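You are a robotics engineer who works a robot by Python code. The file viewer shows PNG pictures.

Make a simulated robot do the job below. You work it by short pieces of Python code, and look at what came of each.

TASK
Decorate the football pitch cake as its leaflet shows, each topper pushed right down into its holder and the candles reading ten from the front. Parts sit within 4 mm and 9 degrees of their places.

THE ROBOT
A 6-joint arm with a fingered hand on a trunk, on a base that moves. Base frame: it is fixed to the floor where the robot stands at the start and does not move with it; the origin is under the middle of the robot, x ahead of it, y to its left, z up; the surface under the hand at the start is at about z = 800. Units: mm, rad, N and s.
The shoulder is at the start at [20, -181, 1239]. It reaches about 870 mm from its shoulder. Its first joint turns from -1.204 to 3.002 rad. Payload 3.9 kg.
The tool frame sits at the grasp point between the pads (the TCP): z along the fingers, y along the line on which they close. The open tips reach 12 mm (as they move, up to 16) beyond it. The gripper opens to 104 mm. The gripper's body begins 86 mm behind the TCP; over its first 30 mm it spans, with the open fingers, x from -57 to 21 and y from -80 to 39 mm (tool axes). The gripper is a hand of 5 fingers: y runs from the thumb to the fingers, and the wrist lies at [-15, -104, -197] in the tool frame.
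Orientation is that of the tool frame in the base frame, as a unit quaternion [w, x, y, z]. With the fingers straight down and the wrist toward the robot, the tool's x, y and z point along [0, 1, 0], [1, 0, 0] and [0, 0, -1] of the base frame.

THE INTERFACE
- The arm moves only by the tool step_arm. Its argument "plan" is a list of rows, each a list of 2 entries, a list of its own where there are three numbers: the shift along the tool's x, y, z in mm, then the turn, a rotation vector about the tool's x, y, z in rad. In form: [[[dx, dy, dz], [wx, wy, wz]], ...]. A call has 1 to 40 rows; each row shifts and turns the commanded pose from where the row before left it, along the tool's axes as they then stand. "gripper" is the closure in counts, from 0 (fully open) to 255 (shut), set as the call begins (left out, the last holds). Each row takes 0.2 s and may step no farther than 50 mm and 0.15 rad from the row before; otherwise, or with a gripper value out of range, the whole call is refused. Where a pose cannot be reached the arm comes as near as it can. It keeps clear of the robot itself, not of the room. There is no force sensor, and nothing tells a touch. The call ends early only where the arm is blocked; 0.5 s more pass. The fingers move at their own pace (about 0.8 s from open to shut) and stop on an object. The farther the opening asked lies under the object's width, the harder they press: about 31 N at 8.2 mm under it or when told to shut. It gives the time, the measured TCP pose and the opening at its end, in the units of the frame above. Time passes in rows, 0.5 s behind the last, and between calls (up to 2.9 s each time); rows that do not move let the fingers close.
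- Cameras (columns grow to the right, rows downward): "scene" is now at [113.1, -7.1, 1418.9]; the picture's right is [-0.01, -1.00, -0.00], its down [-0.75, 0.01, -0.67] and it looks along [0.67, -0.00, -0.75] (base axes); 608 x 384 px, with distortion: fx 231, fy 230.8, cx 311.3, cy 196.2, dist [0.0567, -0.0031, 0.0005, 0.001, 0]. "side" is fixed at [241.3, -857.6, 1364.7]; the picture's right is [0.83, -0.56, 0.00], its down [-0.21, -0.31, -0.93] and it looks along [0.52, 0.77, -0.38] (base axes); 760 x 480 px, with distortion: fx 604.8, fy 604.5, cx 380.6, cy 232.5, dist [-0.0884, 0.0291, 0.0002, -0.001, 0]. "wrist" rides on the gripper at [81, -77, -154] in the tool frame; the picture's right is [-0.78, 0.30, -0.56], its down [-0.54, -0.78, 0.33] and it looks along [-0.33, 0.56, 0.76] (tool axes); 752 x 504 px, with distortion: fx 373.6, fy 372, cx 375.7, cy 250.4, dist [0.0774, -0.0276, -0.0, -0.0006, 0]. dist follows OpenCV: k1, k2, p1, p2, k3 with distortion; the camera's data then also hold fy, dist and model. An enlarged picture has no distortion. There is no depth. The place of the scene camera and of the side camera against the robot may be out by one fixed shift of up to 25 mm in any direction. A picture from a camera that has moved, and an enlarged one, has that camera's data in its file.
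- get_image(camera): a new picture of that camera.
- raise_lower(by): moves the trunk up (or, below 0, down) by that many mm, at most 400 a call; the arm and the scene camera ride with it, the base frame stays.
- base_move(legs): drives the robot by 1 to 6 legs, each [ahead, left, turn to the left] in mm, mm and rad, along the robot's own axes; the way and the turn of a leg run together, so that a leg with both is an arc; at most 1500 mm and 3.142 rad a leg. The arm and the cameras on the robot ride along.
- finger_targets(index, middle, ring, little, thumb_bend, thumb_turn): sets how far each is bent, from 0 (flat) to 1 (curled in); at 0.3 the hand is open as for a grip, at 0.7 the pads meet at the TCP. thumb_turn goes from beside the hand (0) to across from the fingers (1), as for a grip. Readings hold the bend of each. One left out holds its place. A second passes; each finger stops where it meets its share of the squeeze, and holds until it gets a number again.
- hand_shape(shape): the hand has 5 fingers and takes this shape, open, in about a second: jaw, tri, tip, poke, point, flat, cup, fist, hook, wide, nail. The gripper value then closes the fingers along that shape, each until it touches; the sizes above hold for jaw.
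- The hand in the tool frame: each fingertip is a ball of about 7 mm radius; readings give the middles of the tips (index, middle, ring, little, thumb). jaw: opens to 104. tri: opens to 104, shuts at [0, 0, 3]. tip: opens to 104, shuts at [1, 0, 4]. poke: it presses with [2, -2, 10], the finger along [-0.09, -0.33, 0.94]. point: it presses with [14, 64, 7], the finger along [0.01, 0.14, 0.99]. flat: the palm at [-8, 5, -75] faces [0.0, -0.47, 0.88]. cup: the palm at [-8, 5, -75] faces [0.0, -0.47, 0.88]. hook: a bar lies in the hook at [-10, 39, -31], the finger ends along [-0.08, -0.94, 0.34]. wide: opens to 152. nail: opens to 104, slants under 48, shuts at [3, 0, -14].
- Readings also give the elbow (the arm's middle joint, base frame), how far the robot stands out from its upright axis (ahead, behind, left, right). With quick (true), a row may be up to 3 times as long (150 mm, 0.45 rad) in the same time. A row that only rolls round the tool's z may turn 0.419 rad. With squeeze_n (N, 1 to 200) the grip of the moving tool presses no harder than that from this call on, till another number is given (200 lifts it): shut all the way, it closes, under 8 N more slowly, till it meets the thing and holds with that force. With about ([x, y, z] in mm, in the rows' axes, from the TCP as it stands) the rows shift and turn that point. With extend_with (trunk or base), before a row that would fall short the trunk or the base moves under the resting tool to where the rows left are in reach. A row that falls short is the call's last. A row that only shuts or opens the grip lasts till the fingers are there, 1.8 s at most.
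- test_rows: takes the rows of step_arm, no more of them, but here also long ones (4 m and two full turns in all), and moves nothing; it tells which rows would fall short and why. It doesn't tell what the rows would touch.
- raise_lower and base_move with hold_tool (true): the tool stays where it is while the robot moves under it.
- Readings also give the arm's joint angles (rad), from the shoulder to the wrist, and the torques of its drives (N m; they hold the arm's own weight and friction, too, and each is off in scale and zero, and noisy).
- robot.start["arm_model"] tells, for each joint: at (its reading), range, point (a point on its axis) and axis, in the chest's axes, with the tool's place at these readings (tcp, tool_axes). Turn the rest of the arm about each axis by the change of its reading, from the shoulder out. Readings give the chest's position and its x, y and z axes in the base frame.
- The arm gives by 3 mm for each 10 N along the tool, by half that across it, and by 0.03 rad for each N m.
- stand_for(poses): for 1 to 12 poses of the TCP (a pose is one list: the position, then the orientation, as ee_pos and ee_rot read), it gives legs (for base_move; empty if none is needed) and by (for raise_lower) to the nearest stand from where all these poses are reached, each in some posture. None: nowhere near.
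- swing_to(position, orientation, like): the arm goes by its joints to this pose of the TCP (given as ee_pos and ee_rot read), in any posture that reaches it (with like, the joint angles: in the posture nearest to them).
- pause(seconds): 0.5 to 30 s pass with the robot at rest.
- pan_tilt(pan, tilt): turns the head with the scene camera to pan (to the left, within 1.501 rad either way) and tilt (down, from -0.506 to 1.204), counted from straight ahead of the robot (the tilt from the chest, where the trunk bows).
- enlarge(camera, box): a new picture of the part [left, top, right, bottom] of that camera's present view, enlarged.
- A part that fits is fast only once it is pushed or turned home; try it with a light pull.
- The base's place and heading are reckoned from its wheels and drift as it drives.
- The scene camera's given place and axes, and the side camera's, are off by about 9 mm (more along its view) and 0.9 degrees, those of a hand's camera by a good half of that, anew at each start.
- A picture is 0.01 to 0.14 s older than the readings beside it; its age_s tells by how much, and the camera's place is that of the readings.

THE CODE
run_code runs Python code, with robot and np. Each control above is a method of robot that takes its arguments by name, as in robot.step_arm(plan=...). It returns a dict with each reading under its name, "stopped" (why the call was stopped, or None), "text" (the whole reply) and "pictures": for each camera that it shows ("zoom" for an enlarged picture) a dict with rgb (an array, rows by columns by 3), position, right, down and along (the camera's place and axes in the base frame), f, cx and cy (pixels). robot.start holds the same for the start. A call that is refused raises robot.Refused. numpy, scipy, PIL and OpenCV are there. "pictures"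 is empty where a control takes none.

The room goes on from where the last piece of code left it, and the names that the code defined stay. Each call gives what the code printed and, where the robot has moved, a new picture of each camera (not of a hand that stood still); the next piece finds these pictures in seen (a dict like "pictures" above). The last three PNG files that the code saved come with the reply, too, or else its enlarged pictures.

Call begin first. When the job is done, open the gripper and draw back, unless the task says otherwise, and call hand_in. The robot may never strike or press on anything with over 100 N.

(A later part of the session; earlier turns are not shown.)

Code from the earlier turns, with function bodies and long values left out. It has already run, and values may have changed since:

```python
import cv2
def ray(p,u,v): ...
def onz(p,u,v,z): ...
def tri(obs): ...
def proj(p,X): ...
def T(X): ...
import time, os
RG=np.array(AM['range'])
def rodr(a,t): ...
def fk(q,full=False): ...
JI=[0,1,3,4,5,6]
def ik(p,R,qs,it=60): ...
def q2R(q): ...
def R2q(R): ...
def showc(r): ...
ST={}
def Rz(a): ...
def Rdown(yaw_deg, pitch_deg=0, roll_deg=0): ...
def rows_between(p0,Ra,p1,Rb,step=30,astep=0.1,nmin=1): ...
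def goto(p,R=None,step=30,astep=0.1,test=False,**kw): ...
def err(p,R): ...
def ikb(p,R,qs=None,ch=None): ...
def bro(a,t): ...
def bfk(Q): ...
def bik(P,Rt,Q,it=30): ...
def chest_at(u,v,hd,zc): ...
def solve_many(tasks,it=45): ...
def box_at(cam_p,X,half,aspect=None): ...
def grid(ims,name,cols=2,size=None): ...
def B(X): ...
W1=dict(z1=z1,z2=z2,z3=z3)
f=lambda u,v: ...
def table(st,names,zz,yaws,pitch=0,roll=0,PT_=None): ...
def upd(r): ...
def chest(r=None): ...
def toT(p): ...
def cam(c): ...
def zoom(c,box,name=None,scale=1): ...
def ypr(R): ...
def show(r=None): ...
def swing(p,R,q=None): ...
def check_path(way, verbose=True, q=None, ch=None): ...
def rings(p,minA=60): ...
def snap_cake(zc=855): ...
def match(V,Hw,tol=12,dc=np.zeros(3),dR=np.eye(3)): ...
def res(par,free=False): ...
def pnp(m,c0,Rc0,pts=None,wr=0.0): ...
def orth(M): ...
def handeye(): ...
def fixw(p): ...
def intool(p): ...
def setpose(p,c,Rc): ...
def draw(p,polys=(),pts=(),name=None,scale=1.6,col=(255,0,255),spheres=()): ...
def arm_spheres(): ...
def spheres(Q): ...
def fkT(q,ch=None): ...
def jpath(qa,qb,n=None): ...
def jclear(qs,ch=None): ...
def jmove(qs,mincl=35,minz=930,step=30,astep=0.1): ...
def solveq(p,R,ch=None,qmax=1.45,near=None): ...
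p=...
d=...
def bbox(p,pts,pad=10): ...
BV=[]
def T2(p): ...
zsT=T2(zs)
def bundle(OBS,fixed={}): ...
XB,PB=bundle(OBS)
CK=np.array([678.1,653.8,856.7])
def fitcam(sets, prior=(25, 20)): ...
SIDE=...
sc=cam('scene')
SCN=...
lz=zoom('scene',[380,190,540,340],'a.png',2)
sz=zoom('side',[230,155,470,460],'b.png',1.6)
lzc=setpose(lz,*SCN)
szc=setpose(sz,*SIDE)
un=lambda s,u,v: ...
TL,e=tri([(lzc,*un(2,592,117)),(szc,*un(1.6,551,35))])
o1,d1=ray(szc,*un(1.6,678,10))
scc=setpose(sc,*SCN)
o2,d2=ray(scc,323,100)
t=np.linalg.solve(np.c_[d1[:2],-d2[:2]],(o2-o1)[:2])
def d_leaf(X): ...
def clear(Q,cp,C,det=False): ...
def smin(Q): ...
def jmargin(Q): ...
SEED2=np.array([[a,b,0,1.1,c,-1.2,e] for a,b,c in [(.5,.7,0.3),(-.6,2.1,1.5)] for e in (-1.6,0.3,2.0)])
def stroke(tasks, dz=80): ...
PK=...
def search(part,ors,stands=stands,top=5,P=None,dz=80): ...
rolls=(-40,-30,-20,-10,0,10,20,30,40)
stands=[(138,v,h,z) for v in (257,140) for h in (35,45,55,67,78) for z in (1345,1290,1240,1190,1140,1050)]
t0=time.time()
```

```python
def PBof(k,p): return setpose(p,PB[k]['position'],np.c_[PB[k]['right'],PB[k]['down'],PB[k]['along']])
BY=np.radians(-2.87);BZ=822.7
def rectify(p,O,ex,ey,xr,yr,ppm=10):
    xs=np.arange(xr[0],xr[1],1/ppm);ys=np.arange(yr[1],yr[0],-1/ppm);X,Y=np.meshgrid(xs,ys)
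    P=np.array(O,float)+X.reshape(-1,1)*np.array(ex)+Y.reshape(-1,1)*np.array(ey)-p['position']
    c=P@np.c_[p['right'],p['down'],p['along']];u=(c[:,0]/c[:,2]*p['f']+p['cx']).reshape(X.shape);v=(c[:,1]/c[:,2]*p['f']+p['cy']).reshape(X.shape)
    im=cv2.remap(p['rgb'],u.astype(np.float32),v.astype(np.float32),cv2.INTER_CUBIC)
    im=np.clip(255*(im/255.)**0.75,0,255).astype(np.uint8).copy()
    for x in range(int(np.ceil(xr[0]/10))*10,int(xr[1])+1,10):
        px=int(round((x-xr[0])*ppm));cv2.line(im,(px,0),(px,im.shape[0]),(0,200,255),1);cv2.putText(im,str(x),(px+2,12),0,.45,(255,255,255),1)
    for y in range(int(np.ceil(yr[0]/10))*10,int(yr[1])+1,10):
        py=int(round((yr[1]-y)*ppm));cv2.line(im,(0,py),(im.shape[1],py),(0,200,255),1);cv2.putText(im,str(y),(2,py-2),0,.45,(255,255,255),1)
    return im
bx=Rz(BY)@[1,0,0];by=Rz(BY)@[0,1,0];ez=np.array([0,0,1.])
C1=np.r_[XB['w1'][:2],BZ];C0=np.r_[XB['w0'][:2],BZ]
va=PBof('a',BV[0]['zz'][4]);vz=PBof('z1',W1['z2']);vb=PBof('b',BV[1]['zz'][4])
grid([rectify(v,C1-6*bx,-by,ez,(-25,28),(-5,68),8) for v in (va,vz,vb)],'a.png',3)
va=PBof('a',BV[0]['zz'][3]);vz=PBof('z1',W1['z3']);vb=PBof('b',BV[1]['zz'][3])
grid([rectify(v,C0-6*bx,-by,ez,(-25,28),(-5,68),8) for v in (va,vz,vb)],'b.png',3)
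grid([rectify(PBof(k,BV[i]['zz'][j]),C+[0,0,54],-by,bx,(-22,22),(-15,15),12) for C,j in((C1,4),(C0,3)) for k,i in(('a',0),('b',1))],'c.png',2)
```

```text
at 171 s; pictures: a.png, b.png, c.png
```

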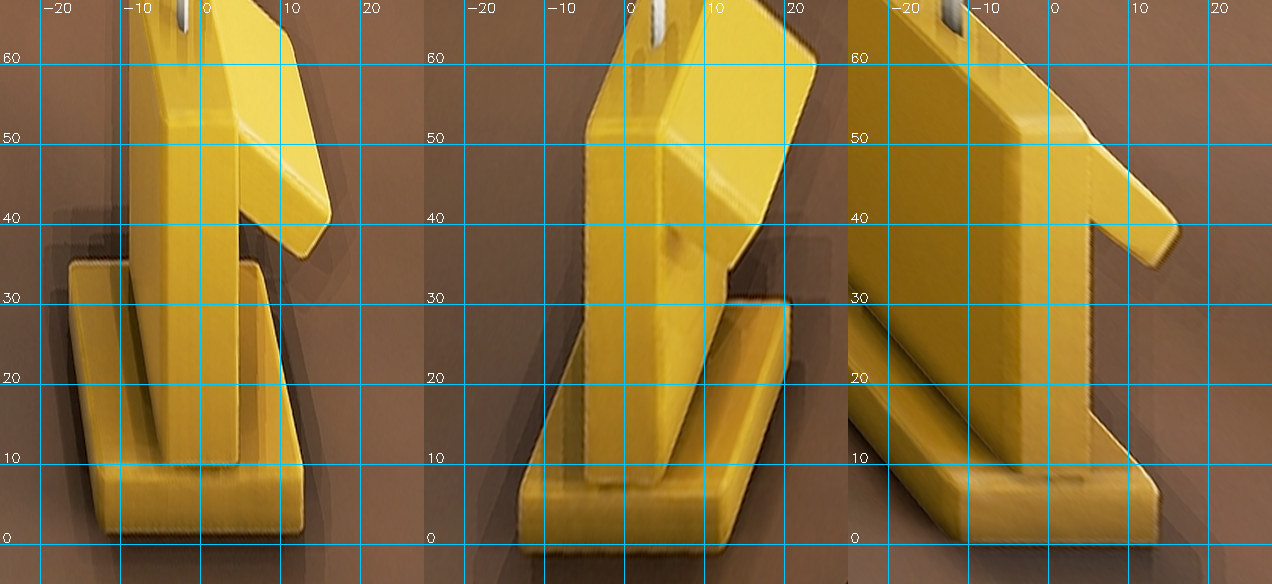

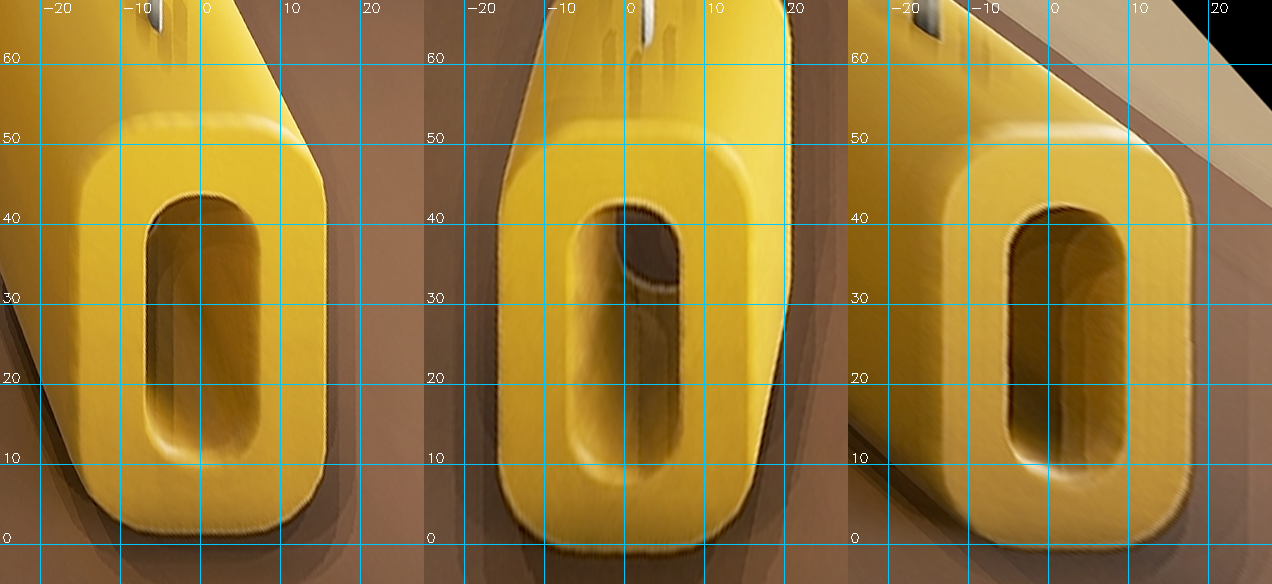

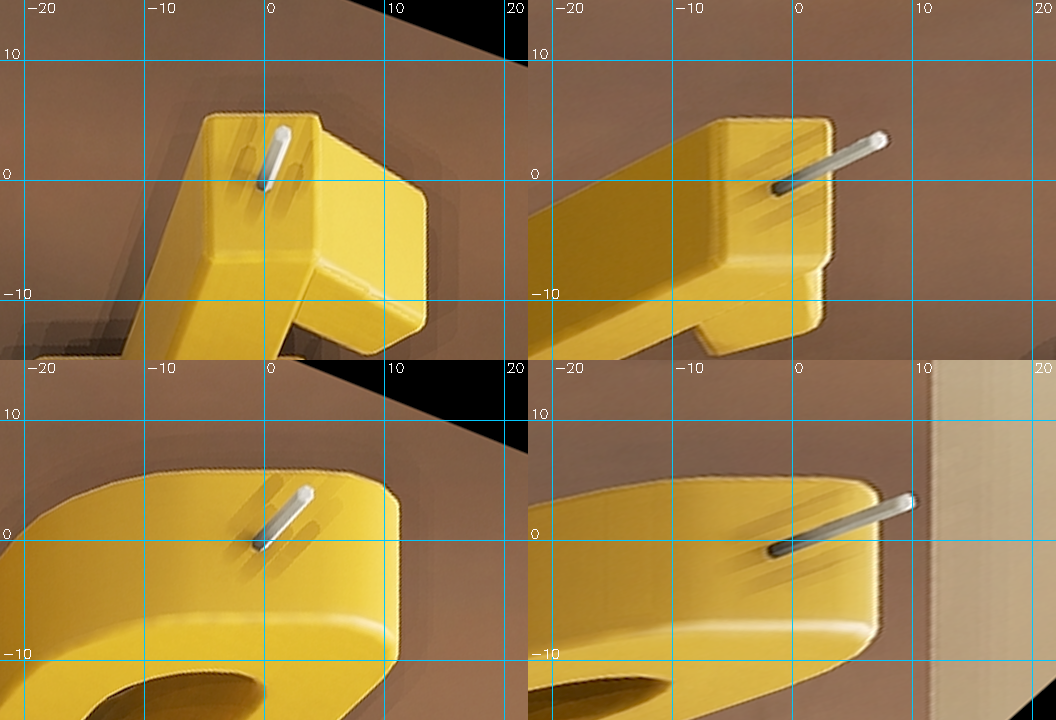

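```python
zt=intool(zoom('wrist',[290,225,500,400]))
def onx(p,u,v,x):
    o,d=ray(p,u,v);return o+d*(x-o[0])/d[0]
for n,uv,x in [('idxDIP',(580,177),8),('idxPIP',(712,33),10),('thIP',(455,650),10),('midDIP',(727,355),-1),('midPIP?',(938,265),-16)]:
    print(n,onx(zt,*un(1.6,*uv),x).round(1))
ims=[]
for j,c in((0,(826,112)),(1,(833,250))):
    for k,i in(('a',0),('b',1)):
        ims.append(rectify(PBof(k,BV[i]['zz'][j]),np.r_[c,BZ+43],-by,bx,(-45,45),(-25,25),8))
grid(ims,'a.png',2)
ims=[rectify(PBof('a',BV[0]['zz'][0]),np.r_[814,112,BZ],-by,ez,(-45,45),(-5,55),8),rectify(PBof('a',BV[0]['zz'][1]),np.r_[821,250,BZ],-by,ez,(-45,45),(-5,55),8),
 rectify(PBof('b',BV[1]['zz'][1]),np.r_[833,281,BZ],bx,ez,(-25,25),(-5,55),8),rectify(PBof('zs',zsT),np.r_[826,80,BZ],bx,ez,(-25,25),(-5,55),8)]
grid(ims,'b.png',2)
n=np.r_[XB['ball'][:2],BZ];ims=[]
for p in (PBof('zs',zsT),PBof('b',BV[1]['zz'][2]),PBof('z1',W1['z3'])):
    d=XB['ball']-p['position'];d/=np.linalg.norm(d);ex=np.cross(d,ez);ex/=np.linalg.norm(ex);ims.append(rectify(p,XB['ball'],ex,np.cross(ex,d),(-20,20),(-28,20),10))
p=PBof('zs',zsT);d=XB['R1b']-p['position'];ex=np.cross(d,ez);ex/=np.linalg.norm(ex);ims.append(rectify(p,np.r_[XB['R1b'][:2],BZ],bx,ez,(-32,12),(-8,72),6))
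grid(ims,'c.png',4)
```

```text
idxDIP [ 8. 28. -9.]
idxPIP [ 10.   37.5 -30.8]
thIP [ 10.  -30.  -19.2]
midDIP [ -1.    3.5 -32.5]
midPIP? [-16.   20.  -42.4]
Traceback (most recent call last):
  File "code41", line 13, in <module>
    rectify(PBof('b',BV[1]['zz'][1]),np.r_[833,281,BZ],bx,ez,(-25,25),(-5,55),8),rectify(PBof('zs',zsT),np.r_[826,80,BZ],bx,ez,(-25,25),(-5,55),8)]
                                                                                 ~~~~~~~^^^^^^^^^^^^^^^^^^^^^^^^^^^^^^^^^^^^^^^^^^^^^^^^^^^^^^^^^^
  File "code40", line 8, in rectify
    im=cv2.remap(p['rgb'],u.astype(np.float32),v.astype(np.float32),cv2.INTER_CUBIC)
                 ~^^^^^^^
KeyError: 'rgb'
at 171 s; pictures: a.png
```

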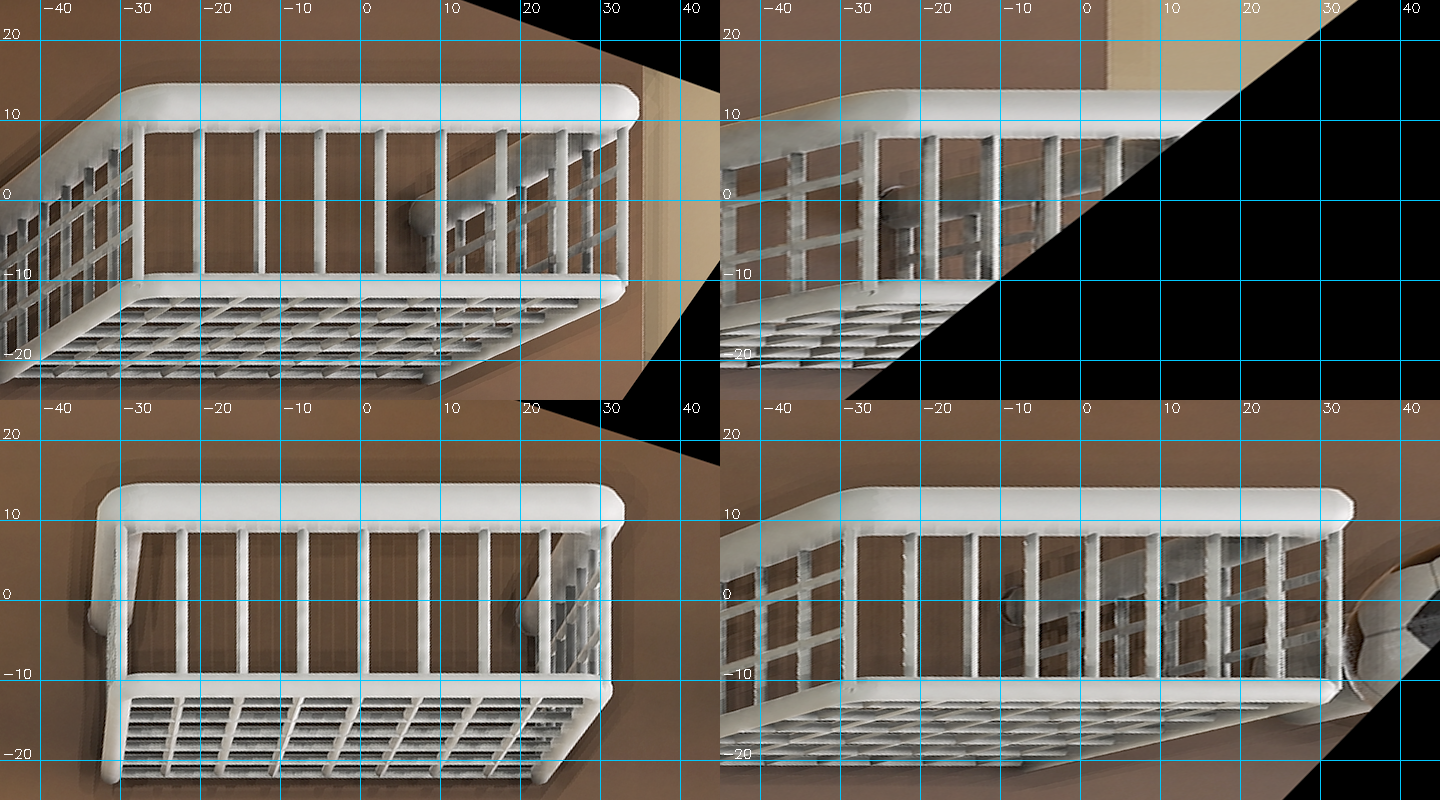

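```python
def sidez(X,half=63): 
    p=setpose(cam('side'),*SIDE);return setpose(zoom('side',box_at(p,X,half)),*SIDE)
zs2=sidez([885,150,850])
ims=[rectify(PBof('a',BV[0]['zz'][0]),np.r_[815,110,BZ],-by,ez,(-45,45),(-5,55),7),rectify(PBof('a',BV[0]['zz'][1]),np.r_[822,250,BZ],-by,ez,(-45,45),(-5,55),7),
 rectify(PBof('b',BV[1]['zz'][1]),np.r_[834.5,280,BZ],bx,ez,(-25,25),(-5,55),7),rectify(zs2,np.r_[824.5,80,BZ],bx,ez,(-25,25),(-5,55),7)]
grid(ims,'b.png',2)
ims=[]
for p in (zs2,PBof('b',BV[1]['zz'][2]),PBof('z1',W1['z3'])):
    d=XB['ball']-p['position'];d/=np.linalg.norm(d);ex=np.cross(d,ez);ex/=np.linalg.norm(ex);ims.append(rectify(p,XB['ball'],ex,np.cross(ex,d),(-20,20),(-28,20),9))
ims.append(rectify(zs2,np.r_[XB['R1b'][:2],BZ],bx,ez,(-32,12),(-8,72),8))
grid(ims,'c.png',4)
```

```text
at 171 s; pictures: b.png, c.png
```

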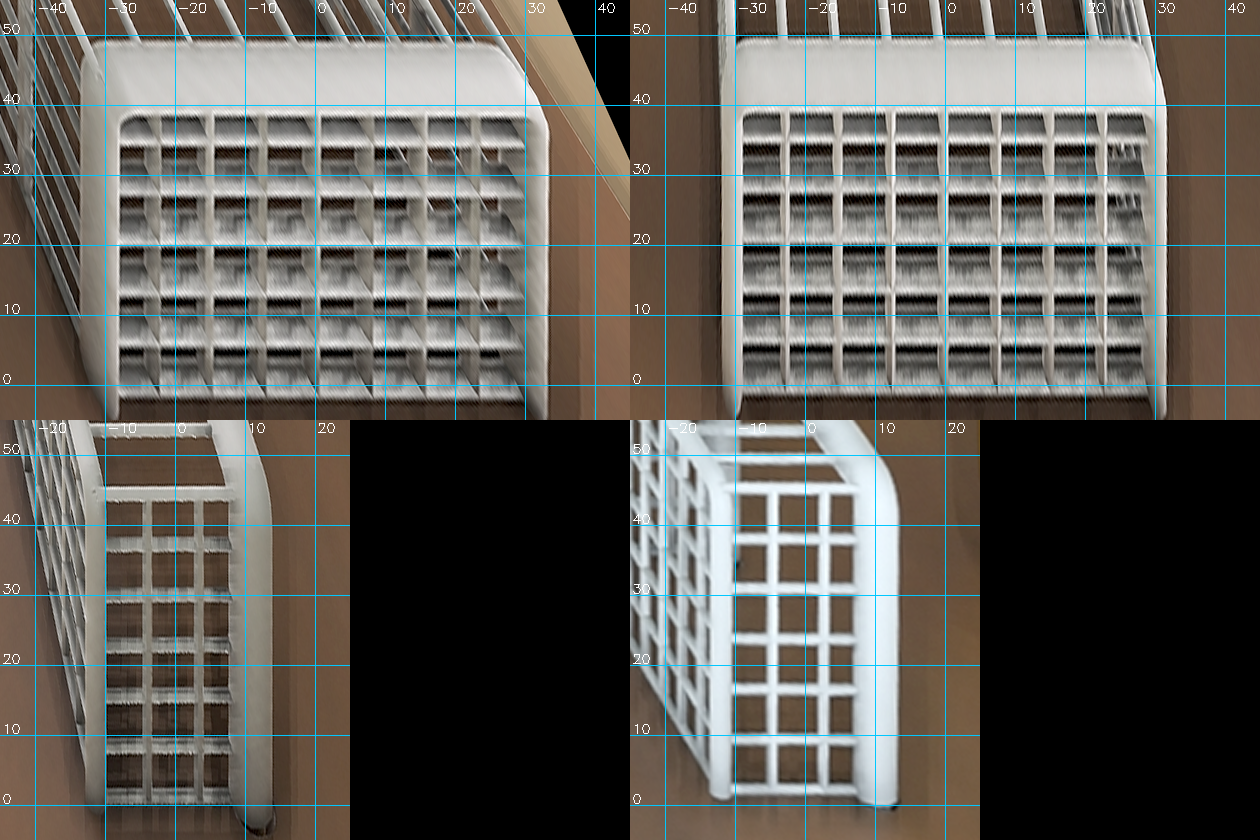

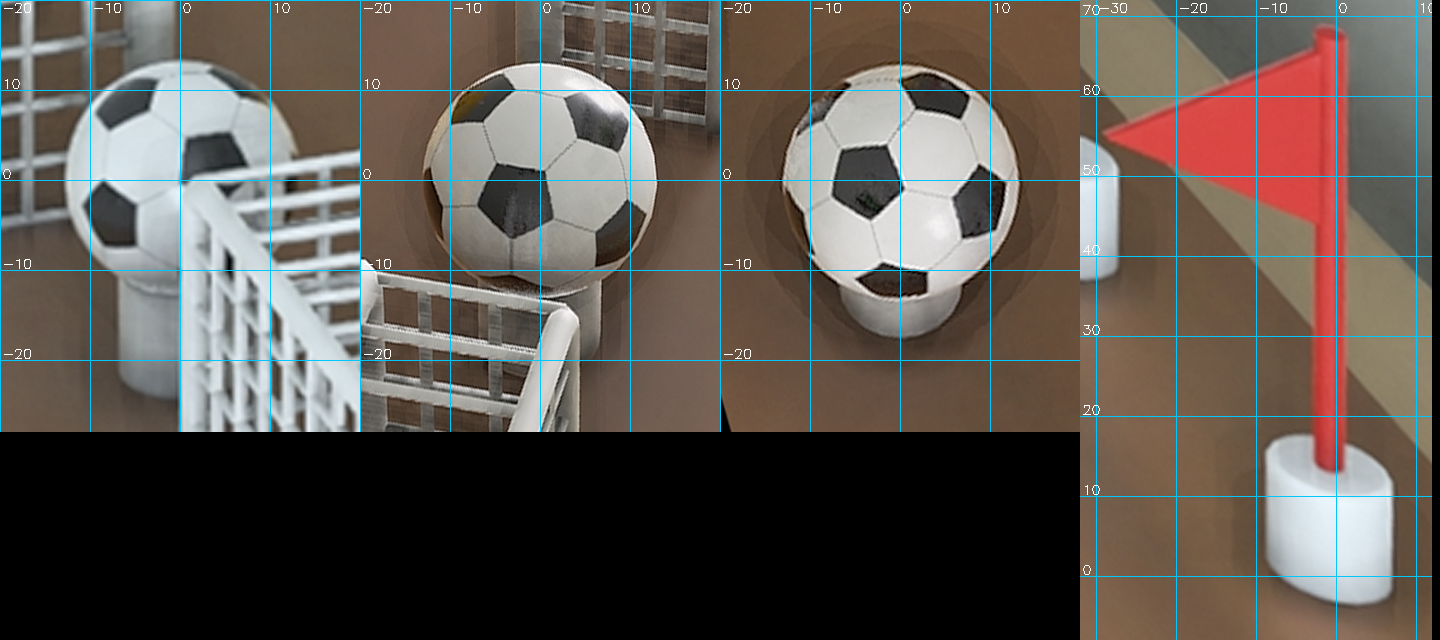

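```python
from scipy.spatial import cKDTree
def seg(a,b,r,n=None):
    a=np.array(a,float);b=np.array(b,float);n=n or int(np.linalg.norm(b-a)/2.5)+2;return [(a+(b-a)*t,r) for t in np.linspace(0,1,n)]
def boxs(x,y,z): return [(np.array([a,b,c]),0.) for a in np.linspace(*x,int((x[1]-x[0])/2.5)+2) for b in np.linspace(*y,int((y[1]-y[0])/2.5)+2) for c in np.linspace(*z,int((z[1]-z[0])/2.5)+2)]
# part frames: origin on the seat at the peg; goal opens to +x; pennant to +x; candles face x, serif to +y
MOD=dict(ball=[(np.array([0,0,25.]),13)]+seg([0,0,5],[0,0,14],7),
 c0=boxs((-6.5,6.5),(-16,16),(0,47))+boxs((-6.5,6.5),(-11,11),(47,52))+seg([0,0,52],[0,0,60],.7),
 c1=boxs((-6.5,6.5),(-13,13),(0,8))+boxs((-6.5,6.5),(-5,5),(8,52))+sum([seg([x,5,46],[x,13.5,38.5],3) for x in(-3.5,0,3.5)],[])+seg([0,0,52],[0,0,60],.7),
 goal=sum([seg([0,y,0],[0,y,44],3)+[(p,1) for p,_ in boxs((-22,0),(y,y),(1,44))] for y in(-30,30)],[])+seg([0,-30,44],[0,30,44],3)+[(p,1.5) for p,_ in boxs((-22,-22),(-30,30),(1,44))]+[(p,.7) for p,_ in boxs((-22,0),(-30,30),(44,44))],
 flag=[(np.array([6*np.cos(t),6*np.sin(t),z]),1) for t in np.linspace(0,6.28,14) for z in(1,4,7,10,13)]+seg([0,0,14],[0,0,67],1.8)+seg([0,0,44],[28,0,55],.8)+seg([0,0,66],[28,0,55],.8)+seg([0,0,55],[28,0,55],.8))
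MOD={k:(np.array([p for p,r_ in v]),np.array([r_ for p,r_ in v])) for k,v in MOD.items()}
BC=np.array([885.5,177.3,BZ])
BPOS=dict(ball=('ball',-55.5,0.2,0),c0=('c0',5,-45,0),c1=('c1',5,45.5,180),g1=('goal',-44.5,-70,0),g2=('goal',-44.5,70,0),R1=('flag',60.5,-105.5,180),B1=('flag',60.5,-35.3,180),R2=('flag',60.5,35,180),B2=('flag',60.5,105.3,180))
def bpos(n): return BC+Rz(BY)@np.array([BPOS[n][1],BPOS[n][2],0])
for n in BPOS: print(n,bpos(n).round(1),end='; ')
CPOS=dict(ball=('ball',0,0,0),c0=('c0',52,-24,0),c1=('c1',52,24,0),gL=('goal',0,96,-90),gR=('goal',0,-96,90),FL=('flag',-72,112,-90),BL=('flag',72,112,-90),FR=('flag',-72,-112,90),BR=('flag',72,-112,90))
def cloud(items,O,R):
    Ps=[];rs=[]
    for k,x,y,a in items:
        Ps.append((MOD[k][0]@Rz(np.radians(a)).T+[x,y,0])@R.T+O);rs.append(MOD[k][1])
    return (np.vstack(Ps),np.concatenate(rs)) if Ps else (np.array([[0,0,-1e4]]),np.zeros(1))
def hand(h,shape='tip'):
    S=[]
    def fing(x,xb): return seg([x,h,4],[x,h+10.4,-9],7.5,4)+seg([x,h+10.4,-9],[x,0.72*h+25,-31],8.8,5)+seg([x,0.72*h+25,-31],[xb,36,-68],9.5,6)
    def curl(x,dz,dy=0): return seg([x,-4,-47+dz],[x,3.5,-32.5+dz],8.3,3)+seg([x,3.5,-32.5+dz],[x,27+dy,-33+dz],9,5)+seg([x,27+dy,-33+dz],[x,36+dy,-68],9.5,5)
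    if shape=='tip': S+=fing(0,6)+curl(-9.5,0)
    else: S+=fing(9,8)+fing(-9.5,-10)
    S+=curl(-25,-8,-2)+curl(-38,-14,-6)
    S+=seg([0,-h-1,3],[0,-h-12,-19],8.5,5)+seg([0,-h-12,-19],[0,-0.6*h-26,-48],10,6)+seg([0,-0.6*h-26,-52],[0,-42,-90],14,6)
    return np.array([p for p,r_ in S]),np.array([r_ for p,r_ in S])
def handclear(p,R,h,cl,shape='tip'):
    Hp,Hr=hand(h,shape);W=Hp@R.T+p;d=np.linalg.norm(W[:,None]-cl[0][None],axis=2)-Hr[:,None]-cl[1][None];return d.min()
INBLOCK=list(BPOS)
cl=cloud([BPOS[n] for n in INBLOCK if n!='ball'],BC,Rz(BY));bc=bpos('ball')+[0,0,25]
ors=[]
print()
for y in range(-180,180,15):
    row=[]
    for r_ in (-20,0,20):
        R=Rdown(y,0,r_);c=handclear(bc-R@[0,0,4],R,24,cl);row.append(round(c))
        for p_ in (-15,0,15):
            R=Rdown(y,p_,r_)
            if handclear(bc-R@[0,0,4],R,24,cl)>3: ors.append((y,p_,r_))
    print(y,row,end='; ')
print(len(ors))
stands=[(138,v,h,z) for v in (257,140) for h in (45,55,67,78) for z in (1345,1240,1190,1140)]
keys,out=search('ball',ors,stands,top=12,dz=65)
```

```text
ball [830.1 180.3 822.7]; c0 [888.2 132.1 822.7]; c1 [892.8 222.5 822.7]; g1 [837.6 109.6 822.7]; g2 [844.6 249.4 822.7]; R1 [940.6  68.9 822.7]; B1 [944.2 139.  822.7]; R2 [947.7 209.2 822.7]; B2 [951.2 279.4 822.7]; 
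-180 [17, 19, 4]; -165 [21, 19, 5]; -150 [11, 15, 7]; -135 [1, 6, -2]; -120 [-6, -3, -8]; -105 [-6, -6, -7]; -90 [-7, -6, -6]; -75 [-7, -6, -6]; -60 [-5, 1, -6]; -45 [3, 11, 2]; -30 [12, 14, 3]; -15 [22, 17, 3]; 0 [18, 18, 3]; 15 [15, 19, 4]; 30 [9, 16, 1]; 45 [-1, 7, 0]; 60 [-8, -2, -6]; 75 [-7, -6, -7]; 90 [-6, -6, -8]; 105 [-7, -6, -6]; 120 [-6, 1, -5]; 135 [2, 10, 3]; 150 [11, 15, 2]; 165 [14, 18, 4]; 96
ball ((138, 257, 55, 1140), (-180, -15, 0)) score 66 leaf 66 wall 95 smin 26 jm 0.40 [-0.6   2.01  0.    1.26  2.44 -1.34 -2.6 ]
ball ((138, 257, 55, 1140), (-165, -15, 0)) score 60 leaf 60 wall 101 smin 29 jm 0.22 [-0.59  2.02  0.    1.31  2.34 -1.35 -2.78]
ball ((138, 257, 55, 1140), (165, -15, 0)) score 54 leaf 68 wall 93 smin 22 jm 0.37 [-0.57  1.98  0.    1.24  2.49 -1.31 -2.39]
ball ((138, 140, 78, 1345), (150, -15, 0)) score 46 leaf 48 wall 94 smin 19 jm 0.63 [-0.08  1.12  0.    0.84  1.65 -1.38 -2.05]
ball ((138, 140, 55, 1140), (150, -15, -20)) score 45 leaf 67 wall 125 smin 18 jm 0.14 [-0.52  2.02  0.    1.39  2.72 -0.93 -2.34]
ball ((138, 257, 45, 1140), (135, -15, -20)) score 42 leaf 45 wall 144 smin 17 jm 0.16 [-0.51  2.02  0.    1.42  2.7  -0.88 -2.24]
ball ((138, 257, 67, 1345), (165, -15, -20)) score 42 leaf 51 wall 107 smin 17 jm 0.18 [-0.18  1.16  0.    0.82  1.88 -1.34 -2.77]
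ball ((138, 257, 67, 1345), (135, -15, 0)) score 40 leaf 40 wall 98 smin 22 jm 0.62 [-0.01  1.09  0.    0.81  1.59 -1.39 -1.98]
ball ((138, 140, 67, 1140), (-165, -15, 20)) score 40 leaf 40 wall 116 smin 39 jm 0.40 [-0.75  2.13  0.    1.3   2.34 -1.37 -2.38]
ball ((138, 140, 78, 1345), (165, -15, 0)) score 39 leaf 39 wall 93 smin 21 jm 0.52 [ 0.    1.08  0.    0.81  1.51 -1.49 -2.28]
ball ((138, 257, 55, 1140), (-165, -15, 20)) score 39 leaf 39 wall 116 smin 44 jm 0.36 [-0.78  2.21  0.    1.35  2.32 -1.31 -2.49]
ball ((138, 257, 55, 1140), (-150, 0, 20)) score 38 leaf 38 wall 76 smin 47 jm 0.11 [-1.02  2.36  0.    1.14  2.45 -1.48 -2.89]
at 171 s; pictures: none, as the robot has not moved
```

```python
SEEDU=np.array([[a,2.1,0,1.1,c,-1.2,e] for a,c in [(-.6,1.5),(-.3,2.4)] for e in (-2.4,-0.8,0.8,2.4)])
SEEDD=np.array([[.5,.6,0,1.1,c,-1.2,e] for c in (-.3,1.2) for e in (-2.4,-0.8,0.8,2.4)])
def ctable(st,P,ors,seeds):
    global SEED2
    SEED2=seeds
    names=list(P);out=stroke([(np.array(P[n],float),Rdown(*o),*chest_at(*st)) for n in names for o in ors],50)
    sc=out[0].reshape(len(names),-1);Qs=out[5].reshape(len(names),-1,7)
    print(st,' '.join('%5d'%o[0] for o in ors))
    for n,row,qq in zip(names,sc,Qs): print(n.ljust(len(str(st))),' '.join('%5s'%('.' if c<-900 else '%d%s'%(c,'u' if q[1]>1.57 else 'd')) for c,q in zip(row,qq)))
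CP_={n:CK+[CPOS[n][1],CPOS[n][2],35] for n in ('ball','c1','gL','gR','FL','BL','FR','BR')}
ors=[(y,0,0) for y in range(-90,211,30)]
for st in [(138,257,85,1140),(138,257,100,1140),(138,257,100,1190),(138,257,115,1140),(138,257,100,1090)]:
    ctable(st,CP_,ors,SEEDU)
```

```text
(138, 257, 85, 1140)   -90   -60   -30     0    30    60    90   120   150   180   210
ball                     .     .   48u  118u  -12d     .     .     .   14d     .     .
c1                       .     .   45u  118u   70u     .     .    0d     .     .     .
gL                       .     .     .     .  118u  113u   17u     .     .     .     .
gR                       .    9u   50u     .     .     .     .     .     .   37u   51u
FL                       .     .     .     .   21u  118u   41u     .     .     .     .
BL                       .     .     .   14u  101u   52u     .     .     .     .     .
FR                     19u     .   34u     .     .     .     .     .     .     .   77u
BR                     13u   95u     .     .     .     .     .     .     .     .    1u
(138, 257, 100, 1140)   -90   -60   -30     0    30    60    90   120   150   180   210
ball                      .    0u     .     .     .     .     .     .     .     .   62u
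c1                      79u   99u     .     .     .     .     .     .     .     .     .
gL                        .   67u   66u   66u     .     .     .     .   55d     .     .
gR                        .     .     .     .     .     .     .     .     .     .     .
FL                      20u   26u   50u   82u     .     .     .     .   40d     .     .
BL                        .     .   50u   82u     .     .     .   39d     .     .     .
FR                        .     .     .     .     .     .     .     .     .     .     .
BR                        .     .     .     .     .     .     .     .     .     .     .
(138, 257, 100, 1190)   -90   -60   -30     0    30    60    90   120   150   180   210
ball                      .   33u     .     .     .     .     .     .     .     .     .
c1                        .  104u   19u     .     .     .     .     .     .     .     .
gL                        .    8u   66u   98u     .     .     .     .   67d     .     .
gR                        .     .     .     .     .     .     .     .     .     .     .
FL                        .    0u   50u   82u   59u     .     .     .   71d     .     .
BL                        .     .   40u   82u     .     .     .   50d     .     .     .
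FR                        .     .     .     .     .     .     .     .     .     .     .
BR                        .     .     .     .     .     .     .     .     .     .     .
(138, 257, 115, 1140)   -90   -60   -30     0    30    60    90   120   150   180   210
ball                      .     .     .     .     .     .     .     .     .     .     .
c1                        .     .     .     .     .     .     .     .     .     .     .
gL                        .     .     .     .     .     .     .     .     .     .     .
gR                        .     .     .     .     .     .     .     .     .     .     .
FL                        .     .     .     .     .     .     .     .     .     .   19u
BL                        .   42u     .     .     .     .     .     .     .     .     .
FR                        .     .     .     .     .     .     .     .     .     .     .
BR                        .     .     .     .     .     .     .     .     .     .     .
(138, 257, 100, 1090)   -90   -60   -30     0    30    60    90   120   150   180   210
ball                      .     .     .     .     .     .     .     .     .     .   19u
c1                      46u   28u     .     .     .     .     .     .     .     .     .
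gL                      52u   67u   66u     .     .     .     .     .   22d     .     .
gR                        .     .     .     .     .     .     .     .     .     .     .
FL                      12u   51u   50u   82u     .     .     .     .     .     .     .
BL                        .   51u   50u   48u     .     .     .    0u     .     .     .
FR                        .     .     .     .     .     .     .     .     .     .     .
BR                        .     .     .     .     .     .     .     .     .     .     .
at 171 s; pictures: none, as the robot has not moved
```

```python
def detJ(Q):
    x,Rx,ps,ax=bfk(np.atleast_2d(Q));J=np.concatenate([np.cross(ax[:,JI],x[:,None]-ps[:,JI]),200*ax[:,JI]],2);return np.linalg.det(J)/1e13
print(detJ(np.array([ST['q'],[.53,.13,0,1.38,0,-1.28,.27],[-0.33,1.49,0,1.74,.86,-1.57,2.11]])))
def search_here(P,ors,seeds,dz=65,top=8,ch=None,off=(0,0,4)):
    global SEED2
    SEED2=seeds;ch=ch or chest()
    out=stroke([(np.array(P,float)-Rdown(*o)@np.array(off),Rdown(*o),*ch) for o in ors],dz)
    o_=np.argsort(-out[0])[:top]
    for i in o_:
        if out[0][i]>-900: print(ors[i],'score %.0f leaf %.0f wall %.0f smin %.0f jm %.2f'%tuple(o[i] for o in out[:5]),out[5][i].round(2))
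    return [(ors[i],out[5][i]) for i in o_]
ors=[(y,p_,r_) for y in range(125,185,10) for p_ in (-25,-20,-15,-10,-5,0) for r_ in (-20,-10,0,10)]
ors=[o for o in ors if handclear(bc-Rdown(*o)@[0,0,4],Rdown(*o),24,cl)>5]
best=search_here(bc,ors,SEEDD,dz=80)
```

```text
[ 15.82  -29.209   1.465]
(155, -10, -10) score 39 leaf 39 wall 90 smin 16 jm 0.47 [ 0.1   1.08  0.    0.64  1.61 -1.51 -2.53]
(175, -15, -10) score 38 leaf 38 wall 97 smin 15 jm 0.28 [-0.    1.09  0.    0.81  1.54 -1.51 -2.72]
(135, -5, -10) score 37 leaf 45 wall 96 smin 15 jm 0.32 [ 0.03  1.11  0.    0.61  1.83 -1.41 -2.3 ]
(145, -5, -20) score 37 leaf 46 wall 102 smin 15 jm 0.12 [-0.02  1.12  0.    0.59  1.96 -1.41 -2.61]
(145, -15, 0) score 37 leaf 37 wall 96 smin 18 jm 0.55 [ 0.04  1.08  0.    0.8   1.52 -1.46 -2.13]
(155, -15, 0) score 32 leaf 32 wall 94 smin 20 jm 0.48 [ 0.09  1.05  0.    0.78  1.43 -1.52 -2.29]
(145, -10, -10) score 30 leaf 48 wall 99 smin 12 jm 0.33 [-0.07  1.13  0.    0.77  1.8  -1.37 -2.34]
(165, -15, 0) score 28 leaf 28 wall 94 smin 22 jm 0.43 [ 0.13  1.03  0.    0.77  1.34 -1.58 -2.44]
at 171 s; pictures: none, as the robot has not moved
```

```python
def seg_ok(a,b,ch,mincl,minz):
    Q=jpath(a,b);cp,C=ch;x=bfk(Q)[0]@C.T+cp
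    return min(clear(Q,cp,C).min()-mincl,x[:,2].min()-minz),Q
def plan(qa,qb,ch=None,mincl=45,minz=950,tries=1500,seed=0):
    ch=ch or chest();rg=np.random.default_rng(seed);best=None
    cross=np.sign(detJ(qa)[0])!=np.sign(detJ(qb)[0]);cp,C=ch
    mincl=min(mincl,clear(np.array([qa,qb]),cp,C).min()-4);minz=min(minz,min(fkT(qa,ch)[0][2],fkT(qb,ch)[0][2])-6)
    for k in range(tries):
        nv=0 if k==0 else rg.integers(1,3);ts=np.sort(rg.uniform(.15,.85,nv))
        vias=[np.clip(qa+(qb-qa)*t+rg.normal(size=7)*np.array([.25,.2,0,.3,.25,.2,.3])*rg.uniform(.3,1.2),RG[:,0]+.06*(np.arange(7)!=2),RG[:,1]-.06*(np.arange(7)!=2)) for t in ts]
        qs=[qa]+vias+[qb];L=sum(np.linalg.norm(b-a) for a,b in zip(qs[:-1],qs[1:]))
        if best is not None and L>=best[0]: continue
        ok=True;Qs=[]
        for a,b in zip(qs[:-1],qs[1:]):
            m,Q=seg_ok(a,b,ch,mincl,minz);Qs.append(Q[1:])
            if m<0: ok=False;break
        if not ok: continue
        Qs=np.vstack(Qs);d=detJ(Qs);nc=(np.diff(np.sign(d))!=0).sum()
        if nc!=int(cross): continue
        sm=smin(Qs)
        if not cross and sm.min()<min(14,smin(np.array([qa,qb])).min()-2): continue
        if cross:
            i=np.where(np.diff(np.sign(d))!=0)[0][0];lo=i;hi=i+1
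            while lo>0 and sm[lo]<14: lo-=1
            while hi<len(sm)-1 and sm[hi]<14: hi+=1
            if (np.r_[sm[:lo],sm[hi+1:],99]<11).any() or hi-lo>14 or seg_ok(Qs[lo],Qs[hi],ch,65,max(minz,990))[0]<0: continue
            best=(L,qs,Qs,(lo,hi))
        else: best=(L,qs,Qs,None)
        if k==0: break
    return best
def follow(Q,step=30,astep=0.1):
    x0,Ra=fkT(ST['q']);dp=ST['p']-x0;dR=ST['R']@Ra.T
    rows=[];p,R=ST['p'],ST['R']
    for q in Q:
        x,Rb=fkT(q);x=x+dp;Rb=dR@Rb;rows+=rows_between(p,R,x,Rb,step,astep);p,R=x,Rb
    for i in range(0,len(rows),40):
        r=upd(robot.step_arm(plan=rows[i:i+40]))
        if r['stopped'] or 'out of reach' in r['text']: show();return False
    if np.abs(ST['q']-Q[-1]).max()>0.35: print('posture off',ST['q'],Q[-1]);return False
    return True
def run_plan(pl):
    L,qs,Qs,cr=pl
    if cr is None: return follow(Qs)
    lo,hi=cr
    if not follow(Qs[:lo+1]): return False
    x0,Ra=fkT(ST['q']);x,R=fkT(Qs[hi]);swing(x+ST['p']-x0,ST['R']@Ra.T@R,Qs[hi]);show()
    if np.sign(detJ(ST['q'])[0])!=np.sign(detJ(Qs[hi])[0]): print('branch wrong');return False
    return follow(Qs[hi+1:]) if hi+1<len(Qs) else True
def ikT(p,R,q,ch=None):
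    cp,C=ch or chest();q,e=ik(C.T@(np.array(p,float)-cp),C.T@R,q,150);return q,e
Rb=Rdown(150,-12,-5);pb=bc-Rb@[0,0,4]
qg,e=ikT(pb,Rb,best[0][1]);qp,e2=ikT(pb+[0,0,85],Rb,qg);print(qg,qp,e,e2,clear(np.array([qg,qp]),*chest(),True),smin(np.array([qg,qp])),handclear(pb,Rb,24,cl))
t0=time.time();pl=plan(ST['q'],qp,tries=3000);print(time.time()-t0)
if pl:
    print(pl[0],[q.round(2) for q in pl[1]],pl[3]);cp,C=chest()
    print(np.c_[bfk(pl[2])[0]@C.T+cp,clear(pl[2],cp,C),detJ(pl[2]),smin(pl[2])][::3].round())
```

```text
[ 0.051  1.084  0.     0.737  1.586 -1.474 -2.326] [-0.532  1.499  0.     1.053  2.242 -1.253 -2.255] 0.006694743097060183 0.018799938680210085 (array([39.376, 89.021]), array([92.899, 92.913]), array([ 75.279, 160.28 ])) [20.982 15.212] 13.551949320546235
9.171056270599365
3.9039428390311235 [array([-0.98,  2.33,  0.  ,  1.44,  1.48, -0.86,  0.96]), array([-0.85,  2.27,  0.  ,  1.63,  1.65, -1.2 ,  0.18]), array([-0.22,  1.53,  0.  ,  1.2 ,  2.46, -1.14, -1.65]), array([-0.53,  1.5 ,  0.  ,  1.05,  2.24, -1.25, -2.26])] (np.int64(31), np.int64(44))
[[ 878.  395. 1077.  100.   16.   49.]
 [ 864.  373. 1080.  113.   16.   51.]
 [ 849.  352. 1085.  128.   16.   53.]
 [ 833.  333. 1090.  132.   16.   55.]
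 [ 818.  316. 1097.  119.   16.   57.]
 [ 816.  302. 1100.  116.   15.   54.]
 [ 818.  292. 1098.  117.   13.   48.]
 [ 819.  285. 1094.  117.   11.   41.]
 [ 819.  282. 1087.  116.    9.   34.]
 [ 819.  283. 1078.  113.    7.   27.]
 [ 817.  288. 1069.  112.    5.   19.]
 [ 816.  298. 1060.  110.    3.   11.]
 [ 814.  312. 1052.  108.    1.    3.]
 [ 813.  329. 1046.  103.   -1.    4.]
 [ 813.  350. 1042.  101.   -3.   12.]
 [ 816.  350. 1029.   99.   -5.   16.]
 [ 823.  302.  994.   86.   -5.   16.]
 [ 827.  252.  965.   78.   -5.   16.]
 [ 829.  198.  943.   86.   -5.   15.]]
at 171 s; pictures: none, as the robot has not moved
```

```python
def grip(g,n=3,**kw): return upd(robot.step_arm(plan=[[[0,0,0],[0,0,0]]]*n,gripper=int(g),**kw))
grip(168);ok=run_plan(pl);show();print(ok,ST['r']['fingertips'])
upd(robot.pause(seconds=0.6))
w=fixw(cam('wrist'));z=fixw(zoom('wrist',box_at(w,bc,110)))
draw(z,spheres=[(bc,13)],pts=[XB['w0'],XB['w1']],name='a.png')
zz=sidez([800,200,980],170);draw(zz,spheres=arm_spheres(),name='b.png')
```

```text
t 182.1 p [ 817.1  361.7 1036.5] ypr [121.2  10.2  -7.3] open 34.7 q [-0.21  1.52  0.    1.19  2.46 -1.15 -1.65] cz 1344.8
t 185.5 p [833.9 178.9 931.8] ypr [150.3 -11.9  -4.9] open 34.7 q [-0.53  1.5   0.    1.06  2.24 -1.25 -2.25] cz 1345.0
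True [[-0.4, 25.1, 3.4], [-9.0, -4.6, -47.2], [-24.6, -6.5, -56.3], [-37.0, -8.7, -61.6], [0.8, -25.6, 2.5]]
at 186 s; pictures: scene, wrist, side, a.png, b.png
```

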